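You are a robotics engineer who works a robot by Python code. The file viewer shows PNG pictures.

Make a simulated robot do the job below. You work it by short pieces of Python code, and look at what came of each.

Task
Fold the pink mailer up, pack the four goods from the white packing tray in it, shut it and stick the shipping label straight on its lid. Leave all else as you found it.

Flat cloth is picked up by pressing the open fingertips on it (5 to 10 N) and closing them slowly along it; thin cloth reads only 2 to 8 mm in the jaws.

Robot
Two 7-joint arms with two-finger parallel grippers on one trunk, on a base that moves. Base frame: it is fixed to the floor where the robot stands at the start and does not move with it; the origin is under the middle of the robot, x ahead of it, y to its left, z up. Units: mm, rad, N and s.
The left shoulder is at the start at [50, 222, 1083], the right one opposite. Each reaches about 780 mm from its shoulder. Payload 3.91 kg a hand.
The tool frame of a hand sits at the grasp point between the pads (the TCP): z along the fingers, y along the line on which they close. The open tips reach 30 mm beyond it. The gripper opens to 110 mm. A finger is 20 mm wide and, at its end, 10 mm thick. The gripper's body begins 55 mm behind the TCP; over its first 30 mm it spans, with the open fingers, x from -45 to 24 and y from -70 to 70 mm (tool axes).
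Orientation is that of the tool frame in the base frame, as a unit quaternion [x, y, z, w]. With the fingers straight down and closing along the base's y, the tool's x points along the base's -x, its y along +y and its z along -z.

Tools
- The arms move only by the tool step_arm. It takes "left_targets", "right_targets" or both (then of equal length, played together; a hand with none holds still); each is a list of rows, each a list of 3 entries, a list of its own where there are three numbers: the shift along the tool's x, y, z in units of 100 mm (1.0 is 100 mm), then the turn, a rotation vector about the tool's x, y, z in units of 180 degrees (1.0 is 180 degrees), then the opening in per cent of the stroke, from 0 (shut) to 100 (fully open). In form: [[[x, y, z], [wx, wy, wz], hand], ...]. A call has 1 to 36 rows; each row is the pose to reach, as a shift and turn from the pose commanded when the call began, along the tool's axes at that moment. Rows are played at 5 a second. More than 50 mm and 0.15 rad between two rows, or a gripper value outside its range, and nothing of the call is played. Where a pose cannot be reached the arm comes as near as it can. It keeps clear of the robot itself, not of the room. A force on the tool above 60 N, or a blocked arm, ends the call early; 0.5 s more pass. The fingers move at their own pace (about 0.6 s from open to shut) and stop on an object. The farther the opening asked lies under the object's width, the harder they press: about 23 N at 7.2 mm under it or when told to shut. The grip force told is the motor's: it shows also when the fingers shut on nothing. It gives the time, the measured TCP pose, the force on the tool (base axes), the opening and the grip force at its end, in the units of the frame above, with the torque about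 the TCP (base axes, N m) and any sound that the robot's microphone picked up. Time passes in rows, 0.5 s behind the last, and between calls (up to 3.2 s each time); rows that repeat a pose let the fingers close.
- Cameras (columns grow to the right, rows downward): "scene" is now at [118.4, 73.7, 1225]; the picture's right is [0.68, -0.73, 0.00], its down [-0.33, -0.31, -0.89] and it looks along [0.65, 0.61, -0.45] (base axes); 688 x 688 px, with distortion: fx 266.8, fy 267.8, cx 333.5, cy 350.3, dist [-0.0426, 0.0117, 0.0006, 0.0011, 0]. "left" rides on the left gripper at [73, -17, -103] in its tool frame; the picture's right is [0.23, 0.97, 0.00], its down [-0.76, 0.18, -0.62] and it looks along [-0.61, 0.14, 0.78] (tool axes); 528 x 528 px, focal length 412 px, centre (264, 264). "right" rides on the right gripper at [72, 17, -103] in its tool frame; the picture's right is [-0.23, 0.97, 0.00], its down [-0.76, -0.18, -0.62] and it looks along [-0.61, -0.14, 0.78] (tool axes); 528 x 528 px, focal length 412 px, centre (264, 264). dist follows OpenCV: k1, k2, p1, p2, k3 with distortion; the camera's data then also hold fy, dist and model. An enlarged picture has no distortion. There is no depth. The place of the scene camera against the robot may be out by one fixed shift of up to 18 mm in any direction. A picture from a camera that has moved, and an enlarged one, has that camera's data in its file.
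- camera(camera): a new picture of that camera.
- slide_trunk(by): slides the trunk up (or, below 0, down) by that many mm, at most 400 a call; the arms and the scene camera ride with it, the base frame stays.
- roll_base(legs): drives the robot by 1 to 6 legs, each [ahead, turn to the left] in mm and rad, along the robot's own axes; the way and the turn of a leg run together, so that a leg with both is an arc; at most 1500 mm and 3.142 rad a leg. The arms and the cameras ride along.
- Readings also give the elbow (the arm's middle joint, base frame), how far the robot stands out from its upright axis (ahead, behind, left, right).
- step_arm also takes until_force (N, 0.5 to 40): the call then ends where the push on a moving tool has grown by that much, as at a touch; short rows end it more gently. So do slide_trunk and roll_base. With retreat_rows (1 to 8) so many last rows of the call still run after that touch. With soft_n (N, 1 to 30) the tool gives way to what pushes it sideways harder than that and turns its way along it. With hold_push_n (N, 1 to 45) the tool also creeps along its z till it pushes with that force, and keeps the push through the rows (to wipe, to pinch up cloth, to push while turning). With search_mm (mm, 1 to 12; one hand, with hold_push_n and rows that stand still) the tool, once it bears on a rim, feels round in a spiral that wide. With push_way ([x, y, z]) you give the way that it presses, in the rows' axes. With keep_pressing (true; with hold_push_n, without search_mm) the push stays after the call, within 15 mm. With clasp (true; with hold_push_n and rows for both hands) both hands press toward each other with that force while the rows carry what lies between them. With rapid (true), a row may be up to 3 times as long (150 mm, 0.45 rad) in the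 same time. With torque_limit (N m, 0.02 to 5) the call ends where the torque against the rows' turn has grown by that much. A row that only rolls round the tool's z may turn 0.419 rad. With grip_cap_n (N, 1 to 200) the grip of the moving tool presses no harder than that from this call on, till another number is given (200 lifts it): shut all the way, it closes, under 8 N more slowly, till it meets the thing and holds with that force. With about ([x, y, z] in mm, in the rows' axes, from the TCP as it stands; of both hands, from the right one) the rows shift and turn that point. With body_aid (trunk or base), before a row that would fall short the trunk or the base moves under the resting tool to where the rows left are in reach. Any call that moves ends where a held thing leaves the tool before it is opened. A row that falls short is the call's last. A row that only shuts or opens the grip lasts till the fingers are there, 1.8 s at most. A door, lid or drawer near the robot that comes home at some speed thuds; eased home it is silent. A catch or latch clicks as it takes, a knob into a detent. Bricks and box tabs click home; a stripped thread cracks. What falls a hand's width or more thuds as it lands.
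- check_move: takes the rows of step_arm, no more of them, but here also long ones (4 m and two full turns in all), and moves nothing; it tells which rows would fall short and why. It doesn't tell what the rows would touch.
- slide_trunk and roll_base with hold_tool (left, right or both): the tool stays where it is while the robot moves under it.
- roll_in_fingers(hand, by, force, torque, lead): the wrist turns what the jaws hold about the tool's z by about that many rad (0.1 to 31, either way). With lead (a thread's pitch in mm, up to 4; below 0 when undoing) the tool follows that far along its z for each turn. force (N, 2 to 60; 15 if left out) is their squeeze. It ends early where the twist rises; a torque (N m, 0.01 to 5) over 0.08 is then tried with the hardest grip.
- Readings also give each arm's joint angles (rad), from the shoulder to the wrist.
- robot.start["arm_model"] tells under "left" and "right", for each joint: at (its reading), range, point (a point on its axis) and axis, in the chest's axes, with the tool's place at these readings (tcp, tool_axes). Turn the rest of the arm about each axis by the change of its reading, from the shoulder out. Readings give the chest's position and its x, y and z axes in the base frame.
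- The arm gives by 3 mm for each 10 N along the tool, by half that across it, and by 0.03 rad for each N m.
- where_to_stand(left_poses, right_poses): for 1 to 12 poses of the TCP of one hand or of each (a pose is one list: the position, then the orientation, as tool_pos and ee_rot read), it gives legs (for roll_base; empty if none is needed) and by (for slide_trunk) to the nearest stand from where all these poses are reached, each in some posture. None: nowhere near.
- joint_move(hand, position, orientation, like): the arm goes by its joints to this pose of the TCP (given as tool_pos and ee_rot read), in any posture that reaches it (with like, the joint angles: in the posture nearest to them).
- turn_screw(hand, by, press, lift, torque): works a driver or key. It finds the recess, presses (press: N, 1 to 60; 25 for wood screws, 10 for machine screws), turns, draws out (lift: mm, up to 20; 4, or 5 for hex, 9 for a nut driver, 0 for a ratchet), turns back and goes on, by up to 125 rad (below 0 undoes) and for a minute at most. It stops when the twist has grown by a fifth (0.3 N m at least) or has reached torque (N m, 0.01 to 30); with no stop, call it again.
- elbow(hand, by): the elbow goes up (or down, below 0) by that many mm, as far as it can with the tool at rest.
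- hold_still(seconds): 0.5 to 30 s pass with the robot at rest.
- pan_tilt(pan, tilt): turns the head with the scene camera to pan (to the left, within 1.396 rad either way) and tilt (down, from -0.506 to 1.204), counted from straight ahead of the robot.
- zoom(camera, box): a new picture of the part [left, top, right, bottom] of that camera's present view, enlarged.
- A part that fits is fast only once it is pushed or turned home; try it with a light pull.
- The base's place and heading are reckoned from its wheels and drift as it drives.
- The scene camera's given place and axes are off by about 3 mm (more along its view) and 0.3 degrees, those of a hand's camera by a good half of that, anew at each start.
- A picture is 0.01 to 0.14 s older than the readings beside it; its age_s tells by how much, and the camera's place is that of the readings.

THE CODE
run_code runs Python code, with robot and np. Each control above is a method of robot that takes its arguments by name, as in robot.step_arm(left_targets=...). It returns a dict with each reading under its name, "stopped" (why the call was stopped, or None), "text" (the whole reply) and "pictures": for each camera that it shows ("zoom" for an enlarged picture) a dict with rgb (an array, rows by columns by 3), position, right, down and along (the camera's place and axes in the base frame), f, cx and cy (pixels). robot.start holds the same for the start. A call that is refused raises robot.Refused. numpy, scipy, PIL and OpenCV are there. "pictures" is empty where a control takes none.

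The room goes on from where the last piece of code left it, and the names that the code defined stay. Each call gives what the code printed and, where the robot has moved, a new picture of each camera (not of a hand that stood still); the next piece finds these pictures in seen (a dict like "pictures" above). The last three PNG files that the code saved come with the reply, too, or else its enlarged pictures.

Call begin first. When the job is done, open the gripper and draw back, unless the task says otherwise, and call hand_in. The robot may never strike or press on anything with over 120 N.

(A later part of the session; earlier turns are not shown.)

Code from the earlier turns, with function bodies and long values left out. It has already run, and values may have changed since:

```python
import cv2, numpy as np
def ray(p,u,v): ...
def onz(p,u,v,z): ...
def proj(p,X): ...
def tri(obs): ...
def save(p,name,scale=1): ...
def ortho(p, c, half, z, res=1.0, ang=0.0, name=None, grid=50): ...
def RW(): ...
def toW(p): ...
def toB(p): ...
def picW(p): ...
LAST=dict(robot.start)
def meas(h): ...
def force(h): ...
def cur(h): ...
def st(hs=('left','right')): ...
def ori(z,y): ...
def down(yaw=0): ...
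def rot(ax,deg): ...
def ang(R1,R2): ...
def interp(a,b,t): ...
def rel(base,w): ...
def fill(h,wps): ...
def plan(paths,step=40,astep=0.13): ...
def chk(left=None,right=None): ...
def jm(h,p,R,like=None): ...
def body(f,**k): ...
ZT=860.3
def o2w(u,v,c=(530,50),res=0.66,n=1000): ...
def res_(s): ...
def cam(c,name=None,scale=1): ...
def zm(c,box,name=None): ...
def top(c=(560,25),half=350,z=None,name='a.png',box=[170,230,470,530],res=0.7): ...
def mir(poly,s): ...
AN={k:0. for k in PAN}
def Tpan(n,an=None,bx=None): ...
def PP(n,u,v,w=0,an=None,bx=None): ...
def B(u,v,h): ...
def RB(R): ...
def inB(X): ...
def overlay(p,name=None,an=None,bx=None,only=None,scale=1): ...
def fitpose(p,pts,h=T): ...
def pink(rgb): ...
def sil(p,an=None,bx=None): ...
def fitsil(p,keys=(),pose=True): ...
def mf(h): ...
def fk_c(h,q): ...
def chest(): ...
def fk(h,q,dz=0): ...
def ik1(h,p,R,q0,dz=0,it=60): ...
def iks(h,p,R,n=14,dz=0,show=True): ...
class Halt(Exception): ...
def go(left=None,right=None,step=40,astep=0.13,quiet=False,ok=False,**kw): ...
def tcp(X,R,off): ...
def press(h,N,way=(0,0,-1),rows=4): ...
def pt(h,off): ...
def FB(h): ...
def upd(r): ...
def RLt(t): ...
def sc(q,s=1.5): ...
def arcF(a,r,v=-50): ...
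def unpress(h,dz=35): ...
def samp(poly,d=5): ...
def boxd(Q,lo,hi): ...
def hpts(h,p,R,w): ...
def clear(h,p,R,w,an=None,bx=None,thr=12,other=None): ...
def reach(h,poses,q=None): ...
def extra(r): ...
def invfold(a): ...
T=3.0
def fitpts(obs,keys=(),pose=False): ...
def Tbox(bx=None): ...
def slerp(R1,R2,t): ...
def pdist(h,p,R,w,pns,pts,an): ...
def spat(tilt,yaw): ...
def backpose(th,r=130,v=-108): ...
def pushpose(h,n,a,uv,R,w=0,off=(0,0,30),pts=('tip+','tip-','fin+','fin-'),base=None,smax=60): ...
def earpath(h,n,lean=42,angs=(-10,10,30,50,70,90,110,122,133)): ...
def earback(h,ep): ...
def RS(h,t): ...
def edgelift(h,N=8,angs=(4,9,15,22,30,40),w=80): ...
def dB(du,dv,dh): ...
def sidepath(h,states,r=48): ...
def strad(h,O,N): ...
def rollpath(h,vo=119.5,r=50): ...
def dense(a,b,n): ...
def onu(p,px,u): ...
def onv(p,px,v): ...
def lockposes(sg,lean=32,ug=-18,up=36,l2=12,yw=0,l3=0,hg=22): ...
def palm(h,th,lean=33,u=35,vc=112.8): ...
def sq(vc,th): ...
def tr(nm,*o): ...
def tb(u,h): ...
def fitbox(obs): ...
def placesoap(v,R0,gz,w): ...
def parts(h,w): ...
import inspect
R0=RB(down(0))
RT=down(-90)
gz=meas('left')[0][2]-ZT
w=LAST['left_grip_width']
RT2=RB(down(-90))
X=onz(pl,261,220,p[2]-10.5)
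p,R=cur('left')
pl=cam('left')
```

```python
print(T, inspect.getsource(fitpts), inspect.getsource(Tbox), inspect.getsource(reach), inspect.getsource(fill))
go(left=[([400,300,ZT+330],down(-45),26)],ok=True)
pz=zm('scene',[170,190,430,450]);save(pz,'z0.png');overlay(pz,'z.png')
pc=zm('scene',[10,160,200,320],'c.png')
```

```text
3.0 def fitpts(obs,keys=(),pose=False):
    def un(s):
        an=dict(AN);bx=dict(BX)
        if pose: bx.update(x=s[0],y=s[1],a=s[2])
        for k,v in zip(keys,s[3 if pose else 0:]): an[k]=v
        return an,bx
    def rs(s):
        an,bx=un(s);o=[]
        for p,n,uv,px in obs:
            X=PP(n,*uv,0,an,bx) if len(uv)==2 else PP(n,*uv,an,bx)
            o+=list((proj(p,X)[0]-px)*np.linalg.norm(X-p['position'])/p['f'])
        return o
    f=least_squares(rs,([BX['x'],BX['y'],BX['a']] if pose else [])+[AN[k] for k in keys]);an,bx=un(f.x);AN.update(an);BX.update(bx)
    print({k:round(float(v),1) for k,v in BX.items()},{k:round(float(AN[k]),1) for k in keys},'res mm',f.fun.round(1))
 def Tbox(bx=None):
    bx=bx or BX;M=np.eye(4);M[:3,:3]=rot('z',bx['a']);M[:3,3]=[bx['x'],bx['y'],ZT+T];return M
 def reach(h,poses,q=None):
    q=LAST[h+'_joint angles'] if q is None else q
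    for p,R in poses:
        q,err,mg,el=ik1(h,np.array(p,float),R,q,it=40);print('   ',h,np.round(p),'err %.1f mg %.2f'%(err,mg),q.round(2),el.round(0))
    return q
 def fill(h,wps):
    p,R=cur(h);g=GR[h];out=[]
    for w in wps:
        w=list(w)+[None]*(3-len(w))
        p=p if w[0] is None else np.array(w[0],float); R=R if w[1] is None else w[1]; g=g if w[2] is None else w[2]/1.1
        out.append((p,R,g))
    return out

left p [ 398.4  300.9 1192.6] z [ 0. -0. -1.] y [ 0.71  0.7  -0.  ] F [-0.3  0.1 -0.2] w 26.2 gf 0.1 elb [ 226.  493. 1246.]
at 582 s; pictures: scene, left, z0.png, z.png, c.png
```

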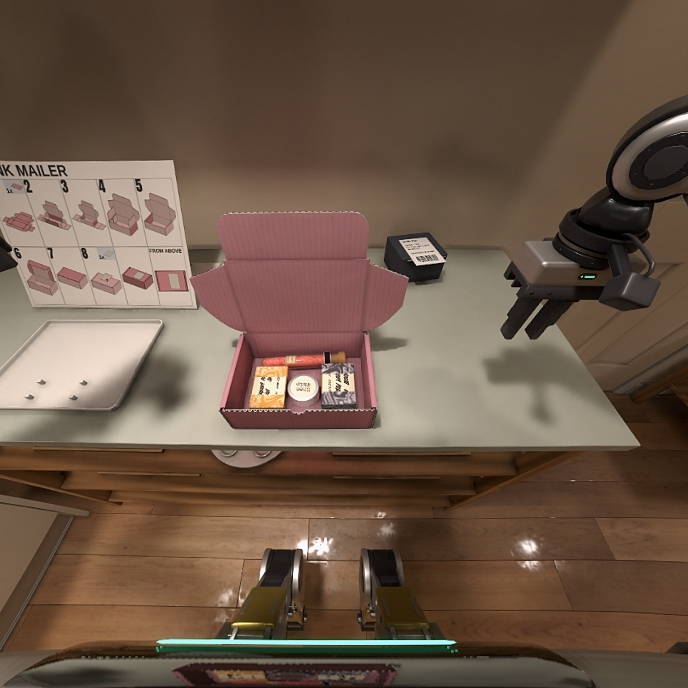

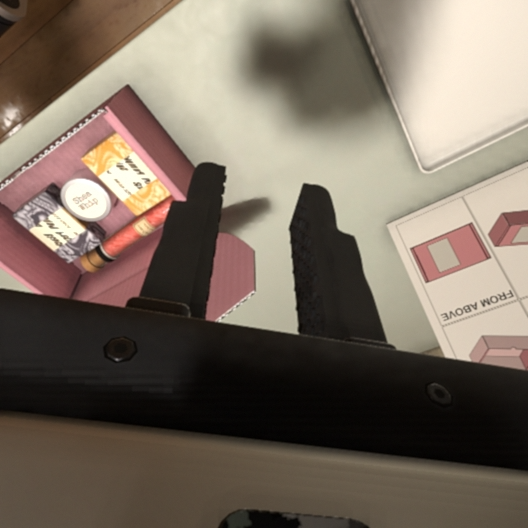

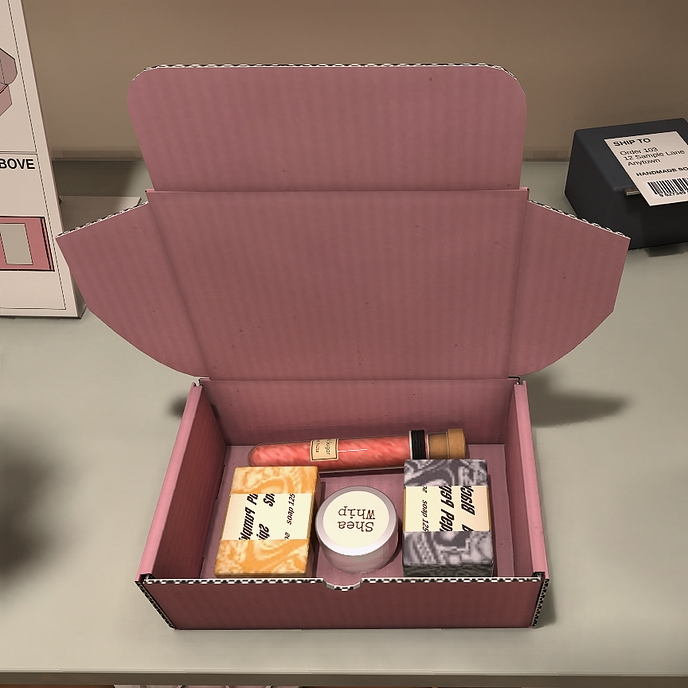

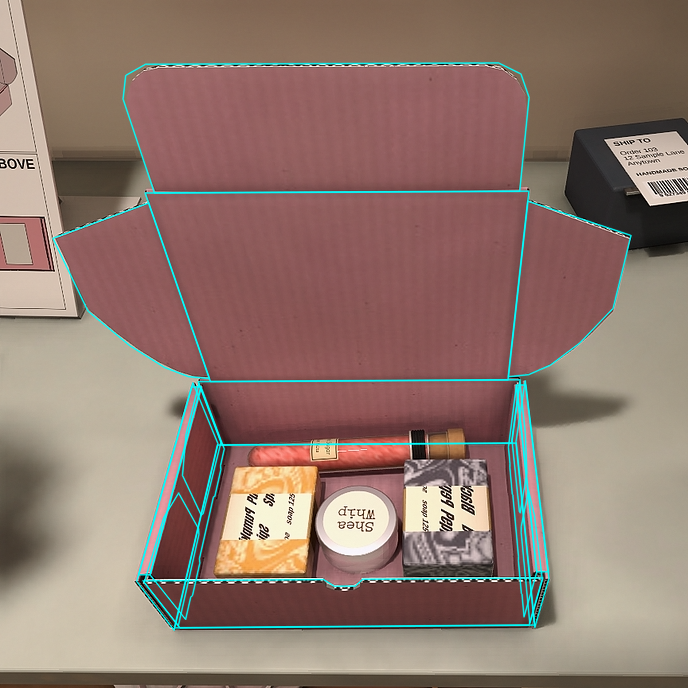

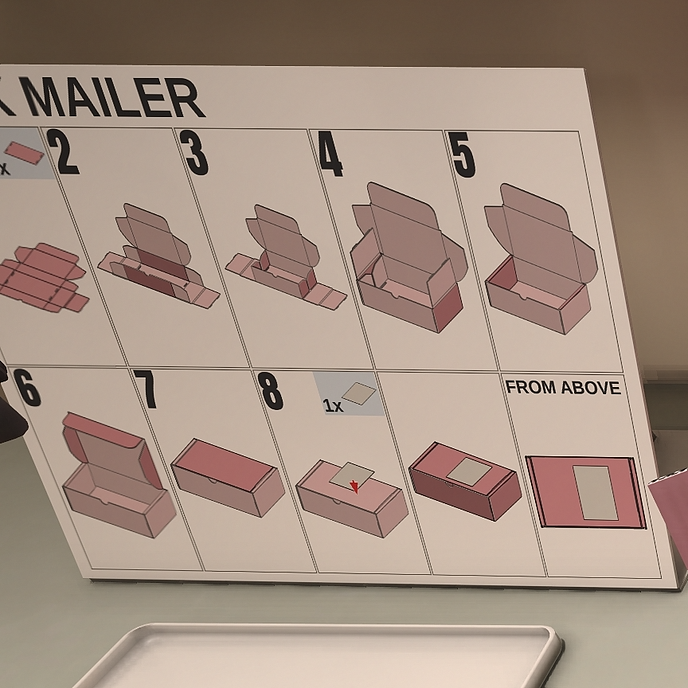

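```python
def fork(h,a,lean=25,back=0,U=245,V=143,an=None):
    n='dL' if h=='left' else 'dR';sg=1 if h=='left' else -1
    an=dict(an or AN);an[n]=a;M=Tpan(n,an)[:3,:3]
    z=M@np.array([-np.cos(np.radians(lean)),-sg*np.sin(np.radians(lean)),0]);y=M@np.array([0,0,-sg*1.])
    R=np.column_stack([np.cross(y,z),y,z]);return PP(n,U,sg*V,-1.5,an)-back*z,R
for h in ('left','right'):
    print(h)
    for a in (0,30,60,95):
        an=dict(AN,dL=a,dR=a);p,R=fork(h,a);o='right' if h=='left' else 'left'
        print(a,p.round(),[c for c in clear(h,p,R,5,an,thr=15,other=(*fork(o,a),5)) if c[2] not in('dL','dR') or c[1][:3] not in('tip','fin')])
    reach(h,[fork(h,0,back=80)]+[fork(h,a) for a in (0,30,60,95)]+[fork(h,65,back=80)])
```

```text
left
0 [ 521.  191. 1035.] [(8.6, 'blk', 'dL')]
30 [ 501.  187. 1036.] [(8.6, 'blk', 'dL')]
60 [ 486.  173. 1036.] [(8.6, 'blk', 'dL')]
95 [ 481.  150. 1037.] [(8.6, 'blk', 'dL')]
    left [ 524.  225. 1107.] err 0.0 mg 0.44 [ 1.63  0.95 -1.38  1.58  1.98 -1.57 -0.87] [ 296.  456. 1211.]
    left [ 521.  191. 1035.] err 0.0 mg 0.58 [ 1.44  0.91 -1.36  1.66  1.85 -1.42 -0.82] [ 304.  449. 1175.]
    left [ 501.  187. 1036.] err 0.0 mg 0.57 [ 1.42  1.02 -1.35  1.94  1.63 -1.29 -0.13] [ 278.  469. 1176.]
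    left [ 486.  173. 1036.] err 0.0 mg 0.39 [ 1.49  0.99 -1.42  2.13  1.37 -1.33  0.64] [ 286.  464. 1185.]
    left [ 481.  150. 1037.] err 0.0 mg 0.37 [ 1.69  0.78 -1.64  2.15  1.26 -1.5   1.48] [ 332.  421. 1221.]
    left [ 458.  184. 1110.] err 0.0 mg 0.31 [ 1.79  1.04 -1.48  2.2   1.58 -1.43  0.76] [ 270.  473. 1235.]
right
0 [ 523.  -95. 1035.] [(8.6, 'blk', 'dR')]
30 [ 503.  -90. 1036.] [(8.6, 'blk', 'dR')]
60 [ 488.  -77. 1036.] [(8.6, 'blk', 'dR')]
95 [ 482.  -54. 1037.] [(8.6, 'blk', 'dR')]
    right [ 527. -128. 1107.] err 0.0 mg 0.49 [ 1.6   0.75 -1.34  1.6   1.92 -1.52 -0.68] [ 338. -406. 1208.]
    right [ 523.  -95. 1035.] err 0.0 mg 0.63 [ 1.44  0.69 -1.36  1.64  1.78 -1.38 -0.64] [ 347. -393. 1170.]
    right [ 503.  -90. 1036.] err 0.0 mg 0.60 [ 1.47  0.77 -1.4   1.91  1.54 -1.28  0.09] [ 334. -411. 1177.]
    right [ 488.  -77. 1036.] err 0.0 mg 0.46 [ 1.57  0.7  -1.51  2.05  1.32 -1.34  0.86] [ 348. -394. 1197.]
    right [ 482.  -54. 1037.] err 0.0 mg 0.51 [ 1.75  0.46 -1.71  2.    1.31 -1.48  1.65] [ 378. -332. 1245.]
    right [ 460.  -88. 1110.] err 0.0 mg 0.38 [ 1.85  0.73 -1.55  2.13  1.55 -1.4   0.99] [ 332. -403. 1263.]
at 582 s; pictures: none, as the robot has not moved
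```

```python
pL,RL=fork('left',0,back=110);pR,RR=fork('right',0,back=110)
go(left=[(pL+[-20,30,30],RL,30),(*fork('left',0,back=70),30)],right=[(pR+[-20,-40,20],RR,30),(*fork('right',0,back=70),30)],astep=0.12,step=30)
pl=cam('left');pr=cam('right');overlay(pl,'l.png');overlay(pr,'r.png')
```

```text
left p [ 522.4  219.8 1098.3] z [-0.04 -0.43 -0.9 ] y [ 1.    0.   -0.05] F [-0.3  0.  -0.3] w 30.3 gf 0.0 elb [ 296.  456. 1202.]
right p [ 526.6 -124.9 1097.9] z [-0.05  0.42 -0.9 ] y [-1.   -0.01  0.05] F [ 0.   0.1 -0.6] w 30.2 gf 0.0 elb [ 340. -403. 1182.]
at 586 s; pictures: scene, right, left, l.png, r.png
```

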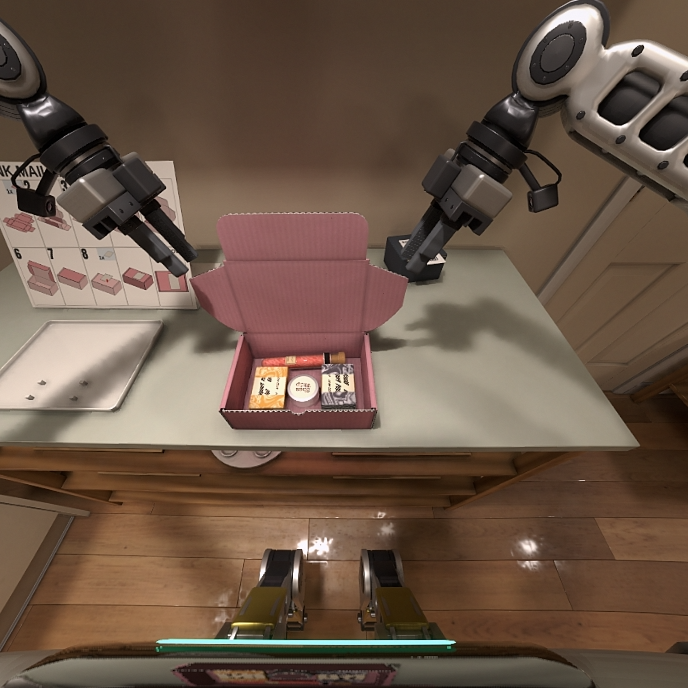

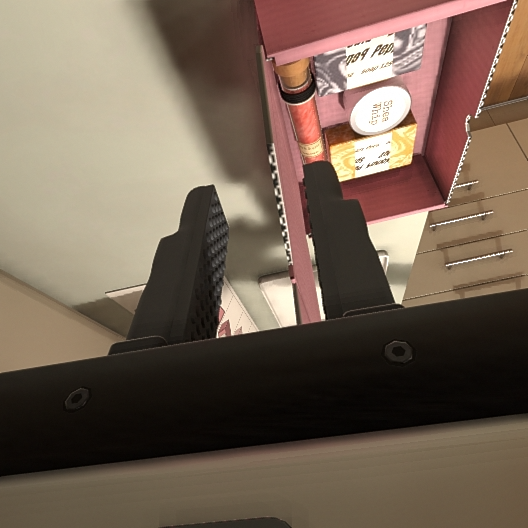

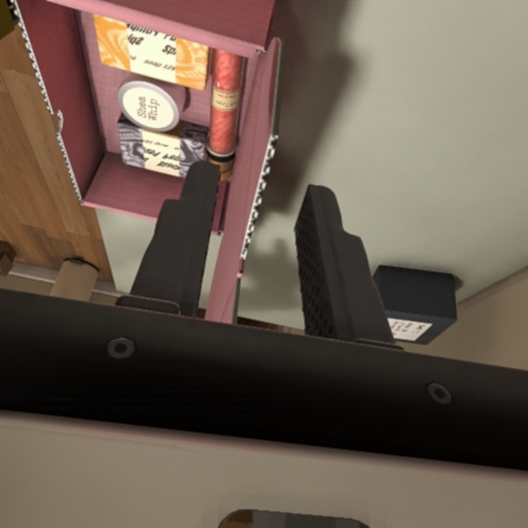

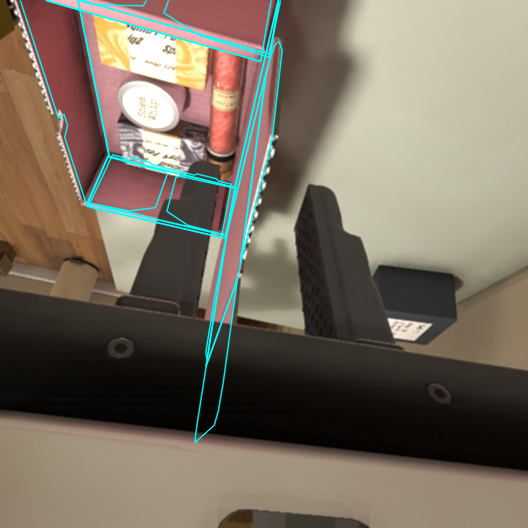

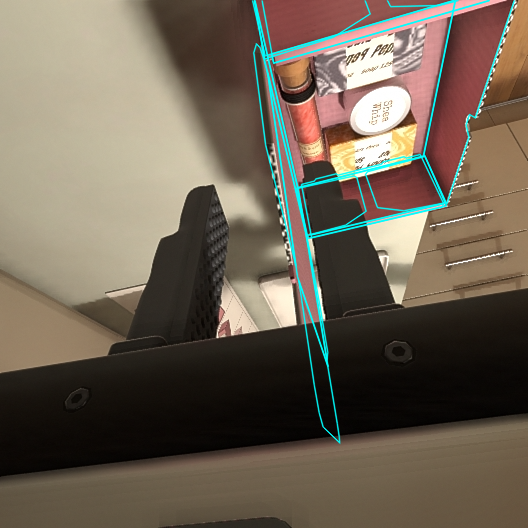

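```python
go(left=[(*fork('left',0),30)],right=[(*fork('right',0),30)],step=8,until_force=3)
if LAST['stopped']: raise Halt('touch')
go(left=[(*fork('left',0),w_) for w_ in (20,12,7,2,2,2)],right=[(*fork('right',0),w_) for w_ in (20,12,7,2,2,2)],ok=True)
A=[5,10,15,20,25,30,35,40,45]
go(left=[(*fork('left',a),2) for a in A],right=[(*fork('right',a),2) for a in A],ok=True)
pz=zm('scene',[170,190,430,450]);overlay(pz,'z.png',an=dict(AN,dL=45,dR=45))
```

```text
left p [ 520.3  192.6 1034.2] z [-0.04 -0.42 -0.91] y [ 1.    0.   -0.05] F [ 0.2 -0.5 -0.9] w 30.3 gf 0.0 elb [ 304.  447. 1184.]
right p [ 524.4  -94.7 1034.7] z [-0.05  0.42 -0.91] y [-1.   -0.01  0.05] F [ 0.4  0.  -0.3] w 30.2 gf 0.1 elb [ 349. -393. 1156.]
left p [ 519.8  191.8 1034.8] z [-0.05 -0.42 -0.9 ] y [ 1.    0.   -0.05] F [ 1.1 -0.1 -0.8] w 2.8 gf 23.3 elb [ 304.  447. 1184.]
right p [ 523.4  -96.3 1034.7] z [-0.05  0.42 -0.91] y [-1.   -0.01  0.05] F [-2.3  0.3  0. ] w 2.6 gf 22.9 elb [ 349. -393. 1156.]
left p [ 493.3  181.5 1036.8] z [ 0.26 -0.3  -0.92] y [ 0.7   0.71 -0.04] F [ 0.2 -0.9  2.4] w 2.8 gf 23.0 elb [ 275.  471. 1193.]
right p [ 494.2  -84.1 1036.4] z [ 0.25  0.3  -0.92] y [-0.71  0.7   0.04] F [ 1.2  2.5 -0.3] w 2.5 gf 23.4 elb [ 336. -406. 1172.]
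at 593 s; pictures: scene, right, left, z.png
```

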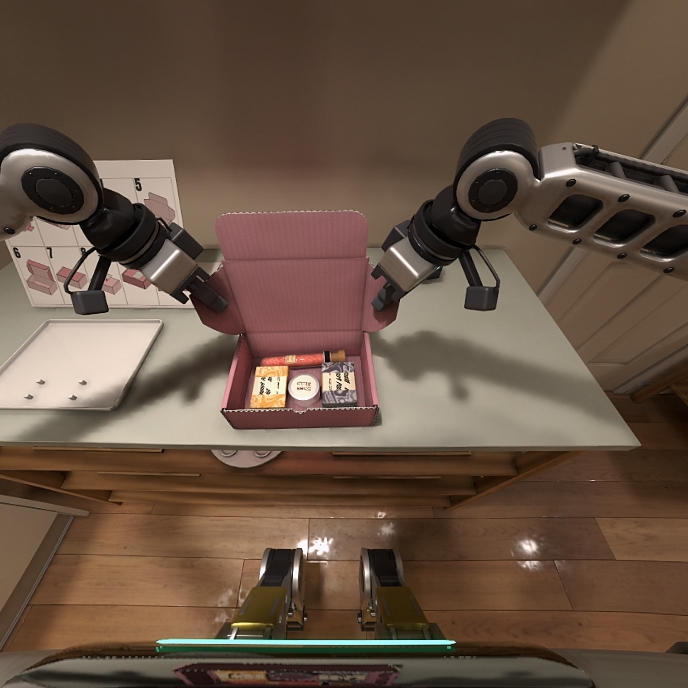

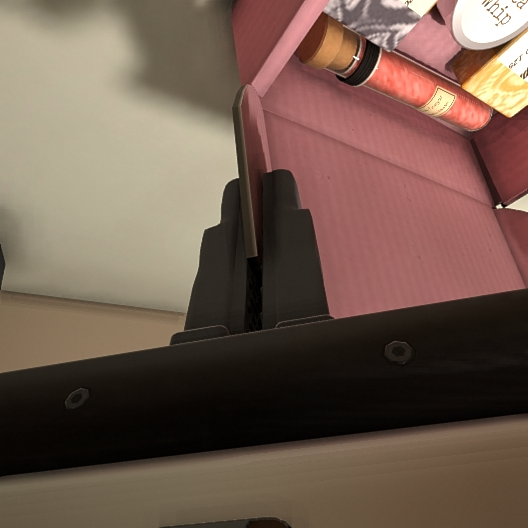

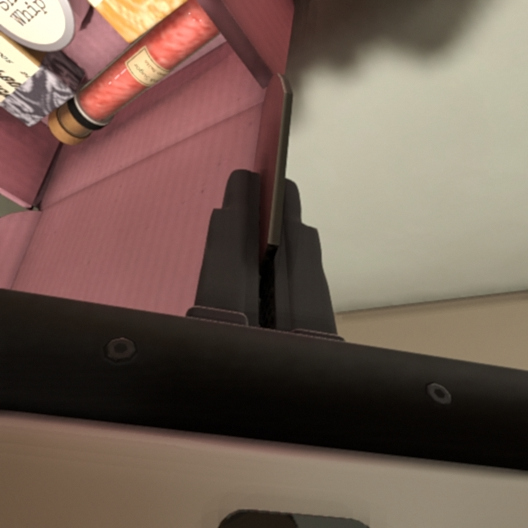

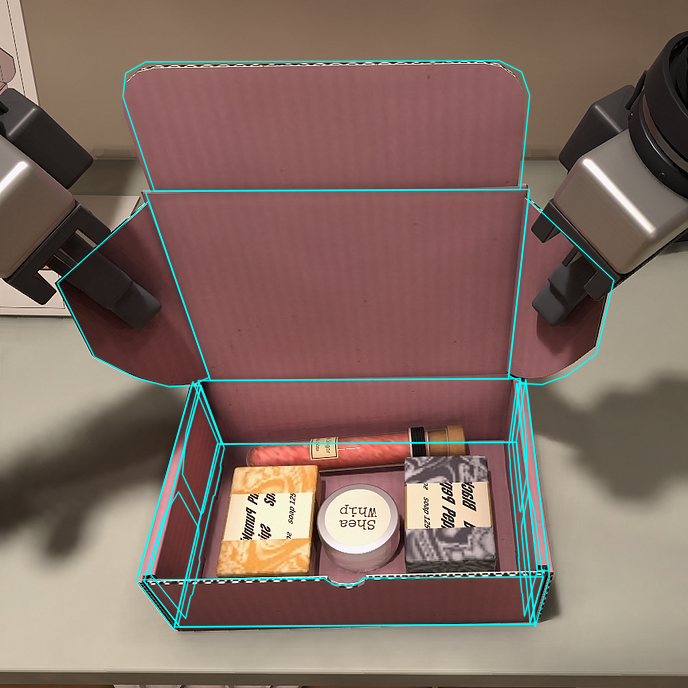

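```python
for A in ([50,55,60,65,70],[75,80,85,90,95]):
    go(left=[(*fork('left',a),2) for a in A],right=[(*fork('right',a),2) for a in A],ok=True)
pz=zm('scene',[170,190,430,450]);overlay(pz,'z.png',an=dict(AN,dL=95,dR=95))
```

```text
left p [ 481.9  167.9 1036.2] z [ 0.36 -0.15 -0.92] y [ 0.34  0.94 -0.02] F [-0.2 -2.9  0.2] w 2.8 gf 23.4 elb [ 294.  457. 1199.]
right p [ 485.3  -70.5 1036.3] z [ 0.35  0.15 -0.92] y [-0.35  0.94  0.02] F [ 0.6  3.8 -0.4] w 2.5 gf 22.5 elb [ 358. -381. 1174.]
left p [ 479.8  150.1 1037.6] z [ 0.38  0.03 -0.93] y [-0.09  1.   -0.  ] F [-0.1 -5.6  1.2] w 2.8 gf 22.2 elb [ 328.  424. 1206.]
right p [ 482.6  -53.1 1036.3] z [ 0.38 -0.03 -0.92] y [ 0.07  1.   -0.  ] F [-0.5  4.5  0.6] w 2.5 gf 23.1 elb [ 382. -335. 1176.]
at 596 s; pictures: scene, right, left, z.png
```

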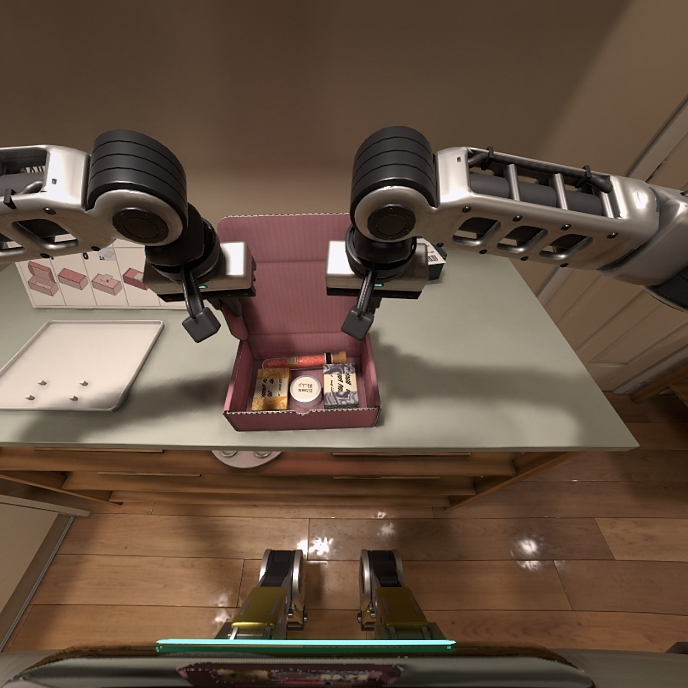

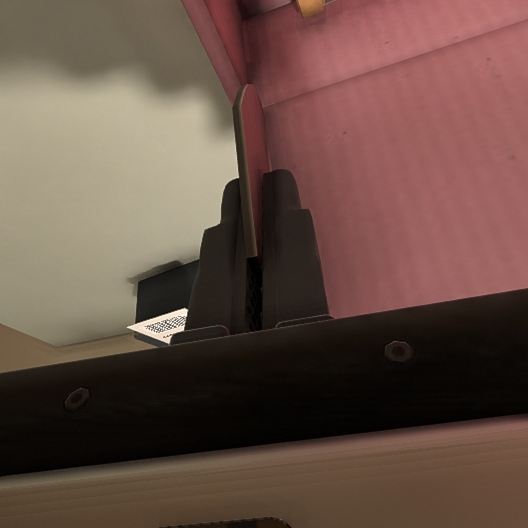

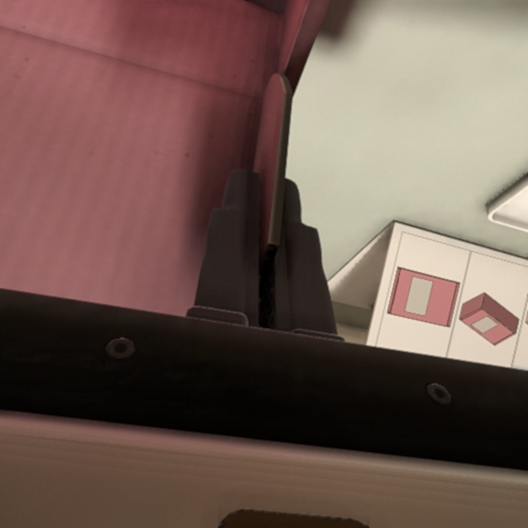

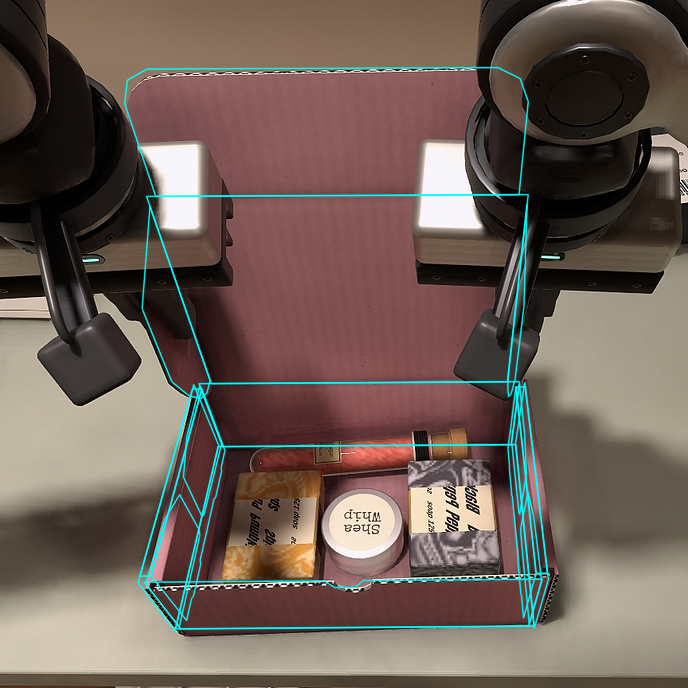

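```python
A=[90,85,80,75,70,66]
go(left=[(*fork('left',a),2) for a in A],right=[(*fork('right',a),2) for a in A],ok=True)
print(LAST['left_torque'] if 'left_torque' in LAST else [k for k in LAST])
go(left=[(*fork('left',66),w_) for w_ in (8,14,20,26,26)],right=[(*fork('right',66),w_) for w_ in (8,14,20,26,26)],ok=True)
go(left=[(*fork('left',66,back=85),26)],right=[(*fork('right',66,back=85),26)],step=15,ok=True)
pL,RL=cur('left');pR,RR=cur('right')
go(left=[(pL+[-40,110,20],down(-20),26)],right=[(pR+[-40,-110,20],down(20),26)],ok=True)
pz=zm('scene',[170,190,430,450],'z0.png');overlay(pz,'z.png',an=dict(AN,dL=65,dR=65))
```

```text
left p [ 484.5  167.9 1038.2] z [ 0.34 -0.17 -0.92] y [ 0.4   0.92 -0.02] F [-0.2 -2.2 -0.1] w 2.8 gf 22.5 elb [ 292.  466. 1200.]
right p [ 487.8  -72.  1037.1] z [ 0.34  0.18 -0.92] y [-0.41  0.91  0.02] F [-1.5  2.8 -1.4] w 2.5 gf 23.0 elb [ 355. -385. 1174.]
['stopped', 'text', 'time_s', 'left_tool_pos', 'left_ee_rot', 'left_contact_force', 'left_wrist_torque', 'left_grip_width', 'left_gripper_force', 'left_joint angles', 'left_elbow', 'right_tool_pos', 'right_ee_rot', 'right_contact_force', 'right_wrist_torque', 'right_grip_width', 'right_gripper_force', 'right_joint angles', 'right_elbow', 'trunk travel left (down, up)', 'robot x, y, heading', 'stands out', 'chest position', 'chest axes', 'head pan, tilt', 'pictures', 'arm_model', "left joints allow a turn about the tool's z of", "right joints allow a turn about the tool's z of", 'stopped in row 19 (right hand)', 'stopped in row 9 (right hand)', 'left hand out of reach, approached as far as the arm can', 'left_still pressing with', 'stopped in row 10 (right hand)', 'stopped in row 5 (right hand)', 'stopped in row 16 (right hand)', 'stops so far', 'stopped in leg 1', 'right_still pressing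 with', 'stopped in row 7 (left hand)', 'stopped in row 6 (left hand)', 'stopped in row 3 (left hand)', 'heard', 'stopped in row 7 (right hand)', 'stopped in row 3 (right hand)', 'stopped in row 12 (left hand)', 'stopped in row 29 (left hand)']
left p [ 482.9  169.7 1037.1] z [ 0.34 -0.17 -0.92] y [ 0.4   0.92 -0.02] F [ 0.9 -0.2 -0.6] w 26.0 gf 0.0 elb [ 293.  462. 1200.]
right p [ 487.6  -74.4 1037.6] z [ 0.34  0.17 -0.92] y [-0.41  0.91  0.02] F [-0.3  0.3 -1.3] w 25.9 gf 0.0 elb [ 351. -385. 1175.]
left p [ 453.5  183.4 1114.4] z [ 0.34 -0.17 -0.92] y [ 0.4   0.92 -0.02] F [-0.3  0.3  0.1] w 26.0 gf 0.0 elb [ 274.  472. 1225.]
right p [ 458.7  -88.6 1114.6] z [ 0.34  0.17 -0.92] y [-0.41  0.91  0.02] F [-0.3 -0.3 -0.4] w 25.9 gf 0.0 elb [ 348. -395. 1208.]
left p [ 413.5  295.9 1135.2] z [-0.   -0.01 -1.  ] y [ 0.34  0.94 -0.01] F [-0.5  0.9 -0.1] w 26.0 gf 0.0 elb [ 229.  496. 1233.]
right p [ 415.7 -198.8 1135.6] z [-0. -0. -1.] y [-0.34  0.94 -0.  ] F [-0.9  0.5  0.1] w 25.9 gf 0.0 elb [ 297. -447. 1239.]
at 602 s; pictures: scene, right, left, z0.png, z.png
```

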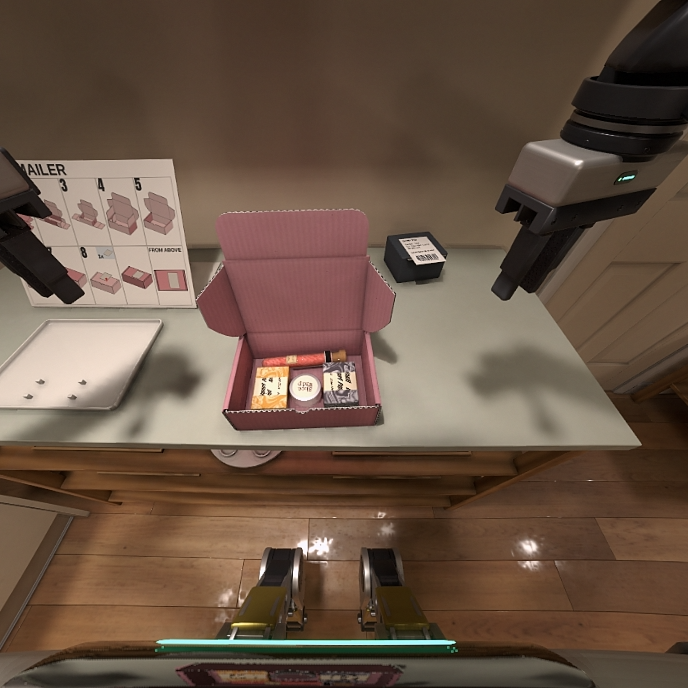

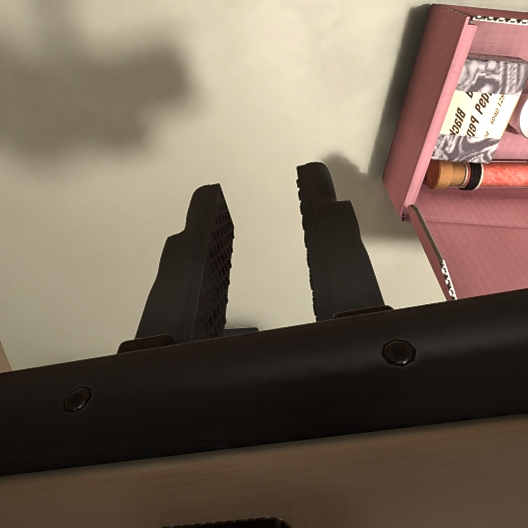

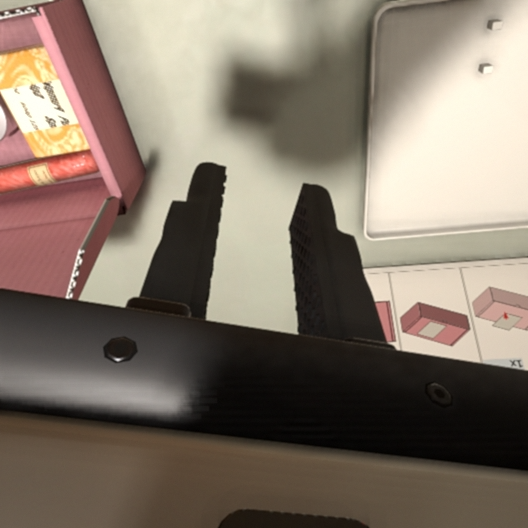

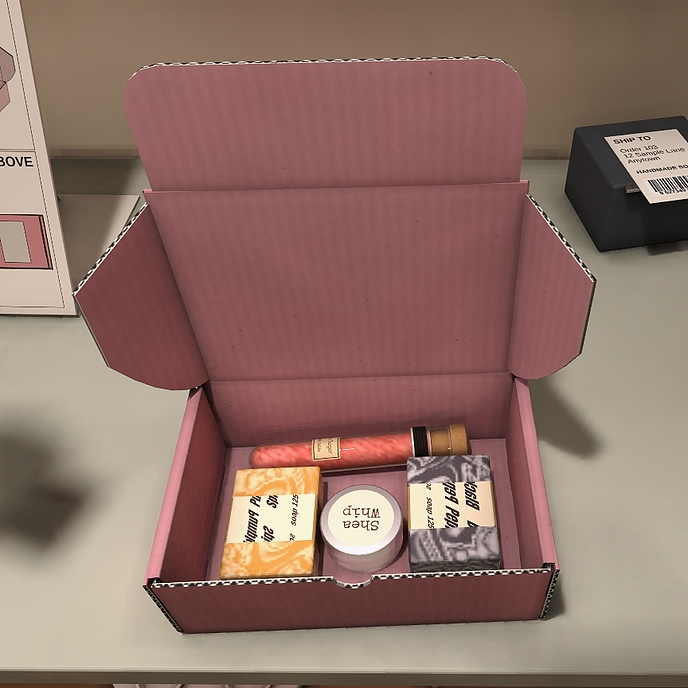

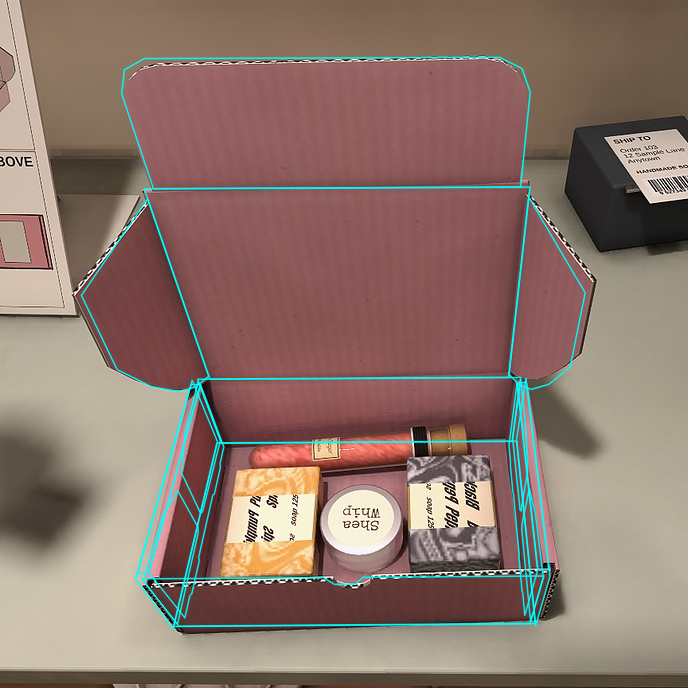

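```python
AN.update(dL=60,dR=60)
fitpts([(pz,'lid',(288,104),(146,190)),(pz,'lid',(288,-104),(528,182)),(pz,'dL',(260,165.5),(78,298)),(pz,'dR',(260,-165.5),(592,281)),(pz,'dL',(207,165.5),(111,366)),(pz,'dR',(207,-165.5),(579,352)),
 (pz,'lid',(144,104),(207,380)),(pz,'lid',(144,-104),(511,373)),(pz,'base',(73.5,108),(229,447)),(pz,'base',(73.5,-108),(505,438)),(pz,'F',(-144,0,0),(352,577)),(pz,'tuck',(354,0),(323,62))],keys=('lid','dL','dR','tuck'),pose=True)
overlay(pz,'z.png')
def tfork(a,lean=40,back=0,U=335,V=72,an=None,flip=1):
    an=dict(an or AN);an['tuck']=a;M=Tpan('tuck',an)[:3,:3]
    z=M@np.array([-np.cos(np.radians(lean)),-np.sin(np.radians(lean)),0]);y=M@np.array([0,0,-1.*flip])
    R=np.column_stack([np.cross(y,z),y,z]);return PP('tuck',U,V,-1.5,an)-back*z,R
pH=tcp(B(-45,-115,76.5),RS('right',30),(0,0,30));print(clear('right',pH,RS('right',30),0))
for lean in (35,50):
  for a in (0,30,60,90,105):
    an=dict(AN,tuck=a);p,R=tfork(a,lean)
    print(a,p.round(),[c for c in clear('left',p,R,5,an,thr=15,other=(pH,RS('right',30),0)) if c[2]!='tuck' or c[1][:3] not in('tip','fin')])
  reach('left',[tfork(0,lean,back=80)]+[tfork(a,lean) for a in (0,30,60,90,105)]+[tfork(68,lean,back=80)])
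```

```text
{'x': 439.3, 'y': 44.7, 'a': 2.2} {'lid': -1.9, 'dL': 60.5, 'dR': 60.9, 'tuck': 6.9} res mm [-1.1 -0.5  0.5 -0.9 -0.8 -2.5  1.1 -0.4  0.9  2.1 -0.2  2.4  1.8  1.4 -1.7  0.1 -1.5 -1.   1.2 -0.9  0.4 -0.4 -0.6 -0.1]
[(0.8, 'tip-', 'SR'), (0.8, 'tip-', 'TR'), (1.7, 'tip+', 'TR'), (1.9, 'tip+', 'SR'), (4.0, 'tip+', 'IR'), (5.0, 'tip-', 'IR'), (5.2, 'tip-', 'eFR'), (5.3, 'tip+', 'eFR')]
0 [ 527.  120. 1124.] [(7.6, 'blk', 'tuck')]
30 [ 503.  119. 1120.] [(7.6, 'blk', 'tuck')]
60 [ 484.  119. 1105.] [(7.6, 'blk', 'tuck')]
90 [ 476.  118. 1082.] [(7.6, 'blk', 'tuck')]
105 [ 476.  118. 1070.] [(7.6, 'blk', 'tuck'), (10.5, 'body', 'dL'), (12.2, 'tip-', 'lid')]
    left [ 530.  166. 1190.] err 0.0 mg 0.41 [ 1.68  0.81 -1.23  1.49  2.1  -1.59 -0.7 ] [ 323.  429. 1225.]
    left [ 527.  120. 1124.] err 0.0 mg 0.56 [ 1.52  0.77 -1.21  1.61  1.97 -1.45 -0.63] [ 335.  419. 1189.]
    left [ 503.  119. 1120.] err 0.0 mg 0.43 [ 1.44  0.98 -1.18  2.09  1.55 -1.11 -0.57] [ 288.  463. 1179.]
    left [ 484.  119. 1105.] err 0.0 mg 0.09 [ 1.2   1.13 -1.18  2.42  0.78 -0.85 -0.37] [ 244.  487. 1150.]
    left [ 476.  118. 1082.] err 0.0 mg 0.05 [ 0.69  1.13 -1.1   2.47 -0.34 -0.67 -0.11] [ 205.  487. 1089.]
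    left [ 476.  118. 1070.] err 0.0 mg 0.16 [ 0.4   1.04 -0.97  2.35 -0.96 -0.56  0.11] [ 181.  475. 1047.]
    left [ 420.  162. 1128.] err 99.6 mg 0.00 [ 0.93  1.55 -0.91  2.51  0.69 -0.63 -0.31] [ 131.  523. 1191.]
0 [ 527.  120. 1124.] [(5.8, 'blk', 'tuck')]
30 [ 503.  119. 1120.] [(5.8, 'blk', 'tuck')]
60 [ 484.  119. 1105.] [(5.8, 'blk', 'tuck')]
90 [ 476.  118. 1082.] [(5.8, 'blk', 'tuck'), (10.1, 'body', 'dL')]
105 [ 476.  118. 1070.] [(-5.0, 'body', 'dL'), (5.8, 'blk', 'tuck'), (13.4, 'blk', 'dL')]
    left [ 528.  182. 1176.] err 0.0 mg 0.52 [ 1.41  0.91 -0.98  1.54  2.16 -1.49 -0.78] [ 302.  451. 1173.]
    left [ 527.  120. 1124.] err 0.0 mg 0.64 [ 1.24  0.8  -0.92  1.65  1.99 -1.37 -0.7 ] [ 319.  428. 1134.]
    left [ 503.  119. 1120.] err 0.0 mg 0.47 [ 1.07  0.98 -0.83  2.04  1.69 -1.04 -0.83] [ 269.  466. 1122.]
    left [ 484.  119. 1105.] err 0.0 mg 0.20 [ 0.82  1.15 -0.82  2.31  1.21 -0.6  -0.91] [ 216.  491. 1112.]
    left [ 476.  118. 1082.] err 0.0 mg 0.17 [ 0.35  1.11 -0.66  2.34  0.38 -0.22 -0.83] [ 172.  486. 1064.]
    left [ 476.  118. 1070.] err 0.0 mg 0.25 [ 0.14  0.97 -0.53  2.26  0.09 -0.01 -0.92] [ 150.  465. 1021.]
    left [ 432.  178. 1122.] err 0.0 mg 0.04 [ 0.04  1.81 -0.23  2.47  0.99  0.03 -0.63] [ 124.  516. 1262.]
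at 602 s; pictures: z.png
```

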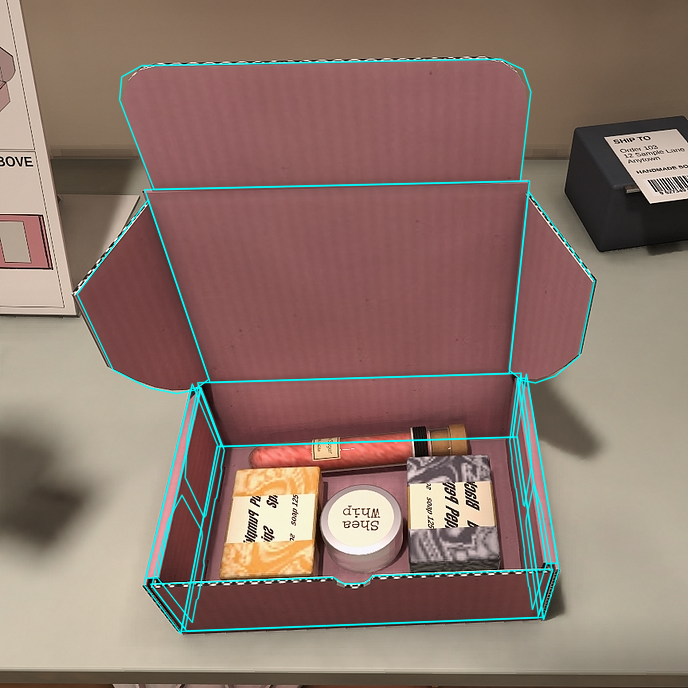

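```python
AN['tuck']=1
print(LAST['trunk travel left (down, up)'],LAST['chest position'])
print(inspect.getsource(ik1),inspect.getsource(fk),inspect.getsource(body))
```

```text
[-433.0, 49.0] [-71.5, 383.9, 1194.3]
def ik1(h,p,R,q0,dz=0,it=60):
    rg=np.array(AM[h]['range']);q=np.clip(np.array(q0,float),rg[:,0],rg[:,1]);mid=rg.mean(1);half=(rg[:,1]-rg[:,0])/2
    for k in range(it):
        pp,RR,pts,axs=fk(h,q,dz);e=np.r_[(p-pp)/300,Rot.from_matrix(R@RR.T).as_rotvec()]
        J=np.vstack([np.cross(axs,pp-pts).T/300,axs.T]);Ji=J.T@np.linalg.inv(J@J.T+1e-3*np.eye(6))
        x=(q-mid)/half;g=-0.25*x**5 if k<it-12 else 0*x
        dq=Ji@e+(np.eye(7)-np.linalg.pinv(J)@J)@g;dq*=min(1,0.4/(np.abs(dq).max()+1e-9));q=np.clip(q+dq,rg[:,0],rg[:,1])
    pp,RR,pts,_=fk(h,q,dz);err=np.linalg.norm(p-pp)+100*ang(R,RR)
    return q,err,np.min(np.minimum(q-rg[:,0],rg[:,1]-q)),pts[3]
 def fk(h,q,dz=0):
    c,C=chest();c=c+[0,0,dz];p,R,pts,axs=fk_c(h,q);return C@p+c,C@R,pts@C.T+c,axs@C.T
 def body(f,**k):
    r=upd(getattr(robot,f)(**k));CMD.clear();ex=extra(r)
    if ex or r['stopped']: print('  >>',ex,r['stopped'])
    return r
at 602 s; pictures: none, as the robot has not moved
```

```python
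for lean,U,V in ((48,338,78),(55,338,80)):
  print(lean)
  for a in (0,30,60,90,100):
    an=dict(AN,tuck=a);p,R=tfork(a,lean,U=U,V=V)
    print(a,p.round(),[c for c in clear('left',p,R,5,an,thr=15,other=(pH,RS('right',30),0)) if c[2]!='tuck' or c[1][:3] not in('tip','fin')])
  p,R=tfork(66,lean,U=U,V=V)
  reach('left',[tfork(0,lean,back=80,U=U,V=V)]+[tfork(a,lean,U=U,V=V) for a in (0,30,60,75,90,100,66)]+[(p+[0,70,0],R),(p+[20,120,30],R)])
```

```text
48
0 [ 527.  126. 1127.] [(12.4, 'blk', 'tuck')]
30 [ 501.  125. 1123.] [(12.4, 'blk', 'tuck')]
60 [ 481.  124. 1107.] [(12.4, 'blk', 'tuck')]
90 [ 472.  124. 1082.] [(12.4, 'blk', 'tuck'), (14.1, 'body', 'dL')]
100 [ 472.  124. 1074.] [(1.5, 'body', 'dL'), (12.4, 'blk', 'tuck')]
    left [ 528.  186. 1181.] err 0.0 mg 0.49 [ 1.45  0.91 -1.02  1.53  2.16 -1.52 -0.78] [ 303.  451. 1182.]
    left [ 527.  126. 1127.] err 0.0 mg 0.62 [ 1.29  0.81 -0.96  1.64  2.   -1.39 -0.7 ] [ 319.  430. 1144.]
    left [ 501.  125. 1123.] err 0.0 mg 0.46 [ 1.13  1.01 -0.88  2.05  1.69 -1.04 -0.81] [ 267.  470. 1132.]
    left [ 481.  124. 1107.] err 0.0 mg 0.18 [ 0.87  1.19 -0.87  2.34  1.17 -0.6  -0.83] [ 212.  496. 1124.]
    left [ 475.  124. 1095.] err 0.0 mg 0.12 [ 0.65  1.21 -0.82  2.39  0.7  -0.4  -0.73] [ 190.  499. 1108.]
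    left [ 472.  124. 1082.] err 0.0 mg 0.14 [ 0.32  1.13 -0.64  2.37  0.21 -0.24 -0.65] [ 167.  490. 1068.]
    left [ 472.  124. 1074.] err 0.0 mg 0.19 [ 0.14  1.02 -0.52  2.32 -0.02 -0.11 -0.7 ] [ 148.  474. 1033.]
    left [ 479.  124. 1102.] err 0.0 mg 0.15 [ 0.88  1.23 -0.95  2.37  0.98 -0.49 -0.76] [ 203.  501. 1129.]
    left [ 479.  194. 1102.] err 0.0 mg 0.22 [ 0.86  1.49 -0.97  2.3   1.7  -0.28 -1.45] [ 145.  521. 1177.]
    left [ 499.  244. 1132.] err 0.0 mg 0.37 [ 0.83  1.56 -0.84  2.15  2.25 -0.42 -1.93] [ 130.  523. 1192.]
55
0 [ 527.  128. 1127.] [(13.9, 'blk', 'tuck')]
30 [ 501.  127. 1123.] [(13.9, 'blk', 'tuck')]
60 [ 481.  126. 1107.] [(13.9, 'blk', 'tuck')]
90 [ 472.  126. 1082.] [(8.2, 'body', 'dL'), (13.8, 'blk', 'dL'), (13.9, 'blk', 'tuck')]
100 [ 472.  126. 1074.] [(-0.1, 'body', 'dL'), (8.8, 'blk', 'dL'), (12.8, 'fin-', 'dL'), (13.9, 'blk', 'tuck')]
    left [ 528.  194. 1173.] err 0.0 mg 0.53 [ 1.31  0.95 -0.9   1.54  2.2  -1.47 -0.83] [ 291.  458. 1159.]
    left [ 527.  128. 1127.] err 0.0 mg 0.64 [ 1.14  0.81 -0.81  1.65  2.01 -1.36 -0.74] [ 310.  431. 1117.]
    left [ 501.  127. 1123.] err 0.0 mg 0.49 [ 0.93  0.97 -0.67  2.02  1.76 -1.06 -0.94] [ 260.  464. 1099.]
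    left [ 481.  126. 1107.] err 0.0 mg 0.24 [ 0.62  1.12 -0.59  2.27  1.46 -0.62 -1.2 ] [ 203.  488. 1090.]
    left [ 475.  126. 1095.] err 0.0 mg 0.20 [ 0.49  1.17 -0.62  2.32  1.28 -0.35 -1.34] [ 181.  495. 1090.]
    left [ 472.  126. 1082.] err 0.0 mg 0.21 [ 0.42  1.19 -0.72  2.3   1.03 -0.07 -1.41] [ 171.  497. 1088.]
    left [ 472.  126. 1074.] err 0.0 mg 0.26 [ 0.35  1.16 -0.73  2.25  0.81  0.07 -1.41] [ 166.  493. 1075.]
    left [ 479.  126. 1102.] err 0.0 mg 0.22 [ 0.74  1.22 -0.81  2.3   1.4  -0.41 -1.21] [ 196.  500. 1118.]
    left [ 479.  196. 1102.] err 0.0 mg 0.30 [ 0.2   1.33 -0.24  2.21  2.   -0.49 -1.83] [ 142.  514. 1124.]
    left [ 499.  246. 1132.] err 0.0 mg 0.46 [ 0.2   0.98  0.14  2.06  1.85 -1.   -1.76] [ 159.  475. 1038.]
at 602 s; pictures: none, as the robot has not moved
```

```python
RH=RS('right',30);pH=tcp(B(-40,-118,76.5),RH,(0,0,30))
print(clear('right',pH,RH,0))
TF=lambda a,back=0:tfork(a,48,back,338,78)
go(left=[(TF(1,110)[0]+[-10,20,0],TF(1)[1],30),(*TF(1,70),30)],right=[(pH+[0,-30,70],RH,0),(pH+[0,0,14],RH,0)],step=30,astep=0.12)
go(right=[(pH+[0,0,-12],RH,0)],step=2,until_force=4); print(inB(pt('right',(0,0,30))))
pl=cam('left');pr=cam('right');overlay(pl,'l.png');overlay(pr,'r.png')
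```

```text
[(2.3, 'tip+', 'SR'), (2.3, 'tip+', 'TR'), (2.3, 'tip-', 'SR'), (2.3, 'tip-', 'TR'), (5.5, 'tip+', 'IR'), (6.9, 'tip+', 'eFR'), (7.1, 'tip-', 'eFR'), (7.7, 'tip-', 'IR')]
left p [ 528.   179.9 1174.7] z [-0.01 -0.75 -0.66] y [ 1.    0.03 -0.05] F [-0.  -0.1  0.2] w 29.9 gf 0.1 elb [ 295.  456. 1196.]
right p [405.7 -88.8 977.7] z [-0.02  0.5  -0.87] y [-0.03  0.87  0.5 ] F [-0.2  1.1 -0.3] w 0.1 gf 18.0 elb [ 294. -448. 1153.]
  >> stopped in row 13 (right hand): the force on the tool changed by as much as was asked; the commanded pose now lies on the row's line, as far along as the tool got
right p [404.8 -91.3 956.9] z [-0.02  0.5  -0.87] y [-0.03  0.87  0.5 ] F [-0.4 -0.3  1.6] w 0.1 gf 17.8 elb [ 288. -451. 1140.]
[ -39.734 -119.541   70.609]
at 609 s; pictures: scene, right, left, l.png, r.png
```

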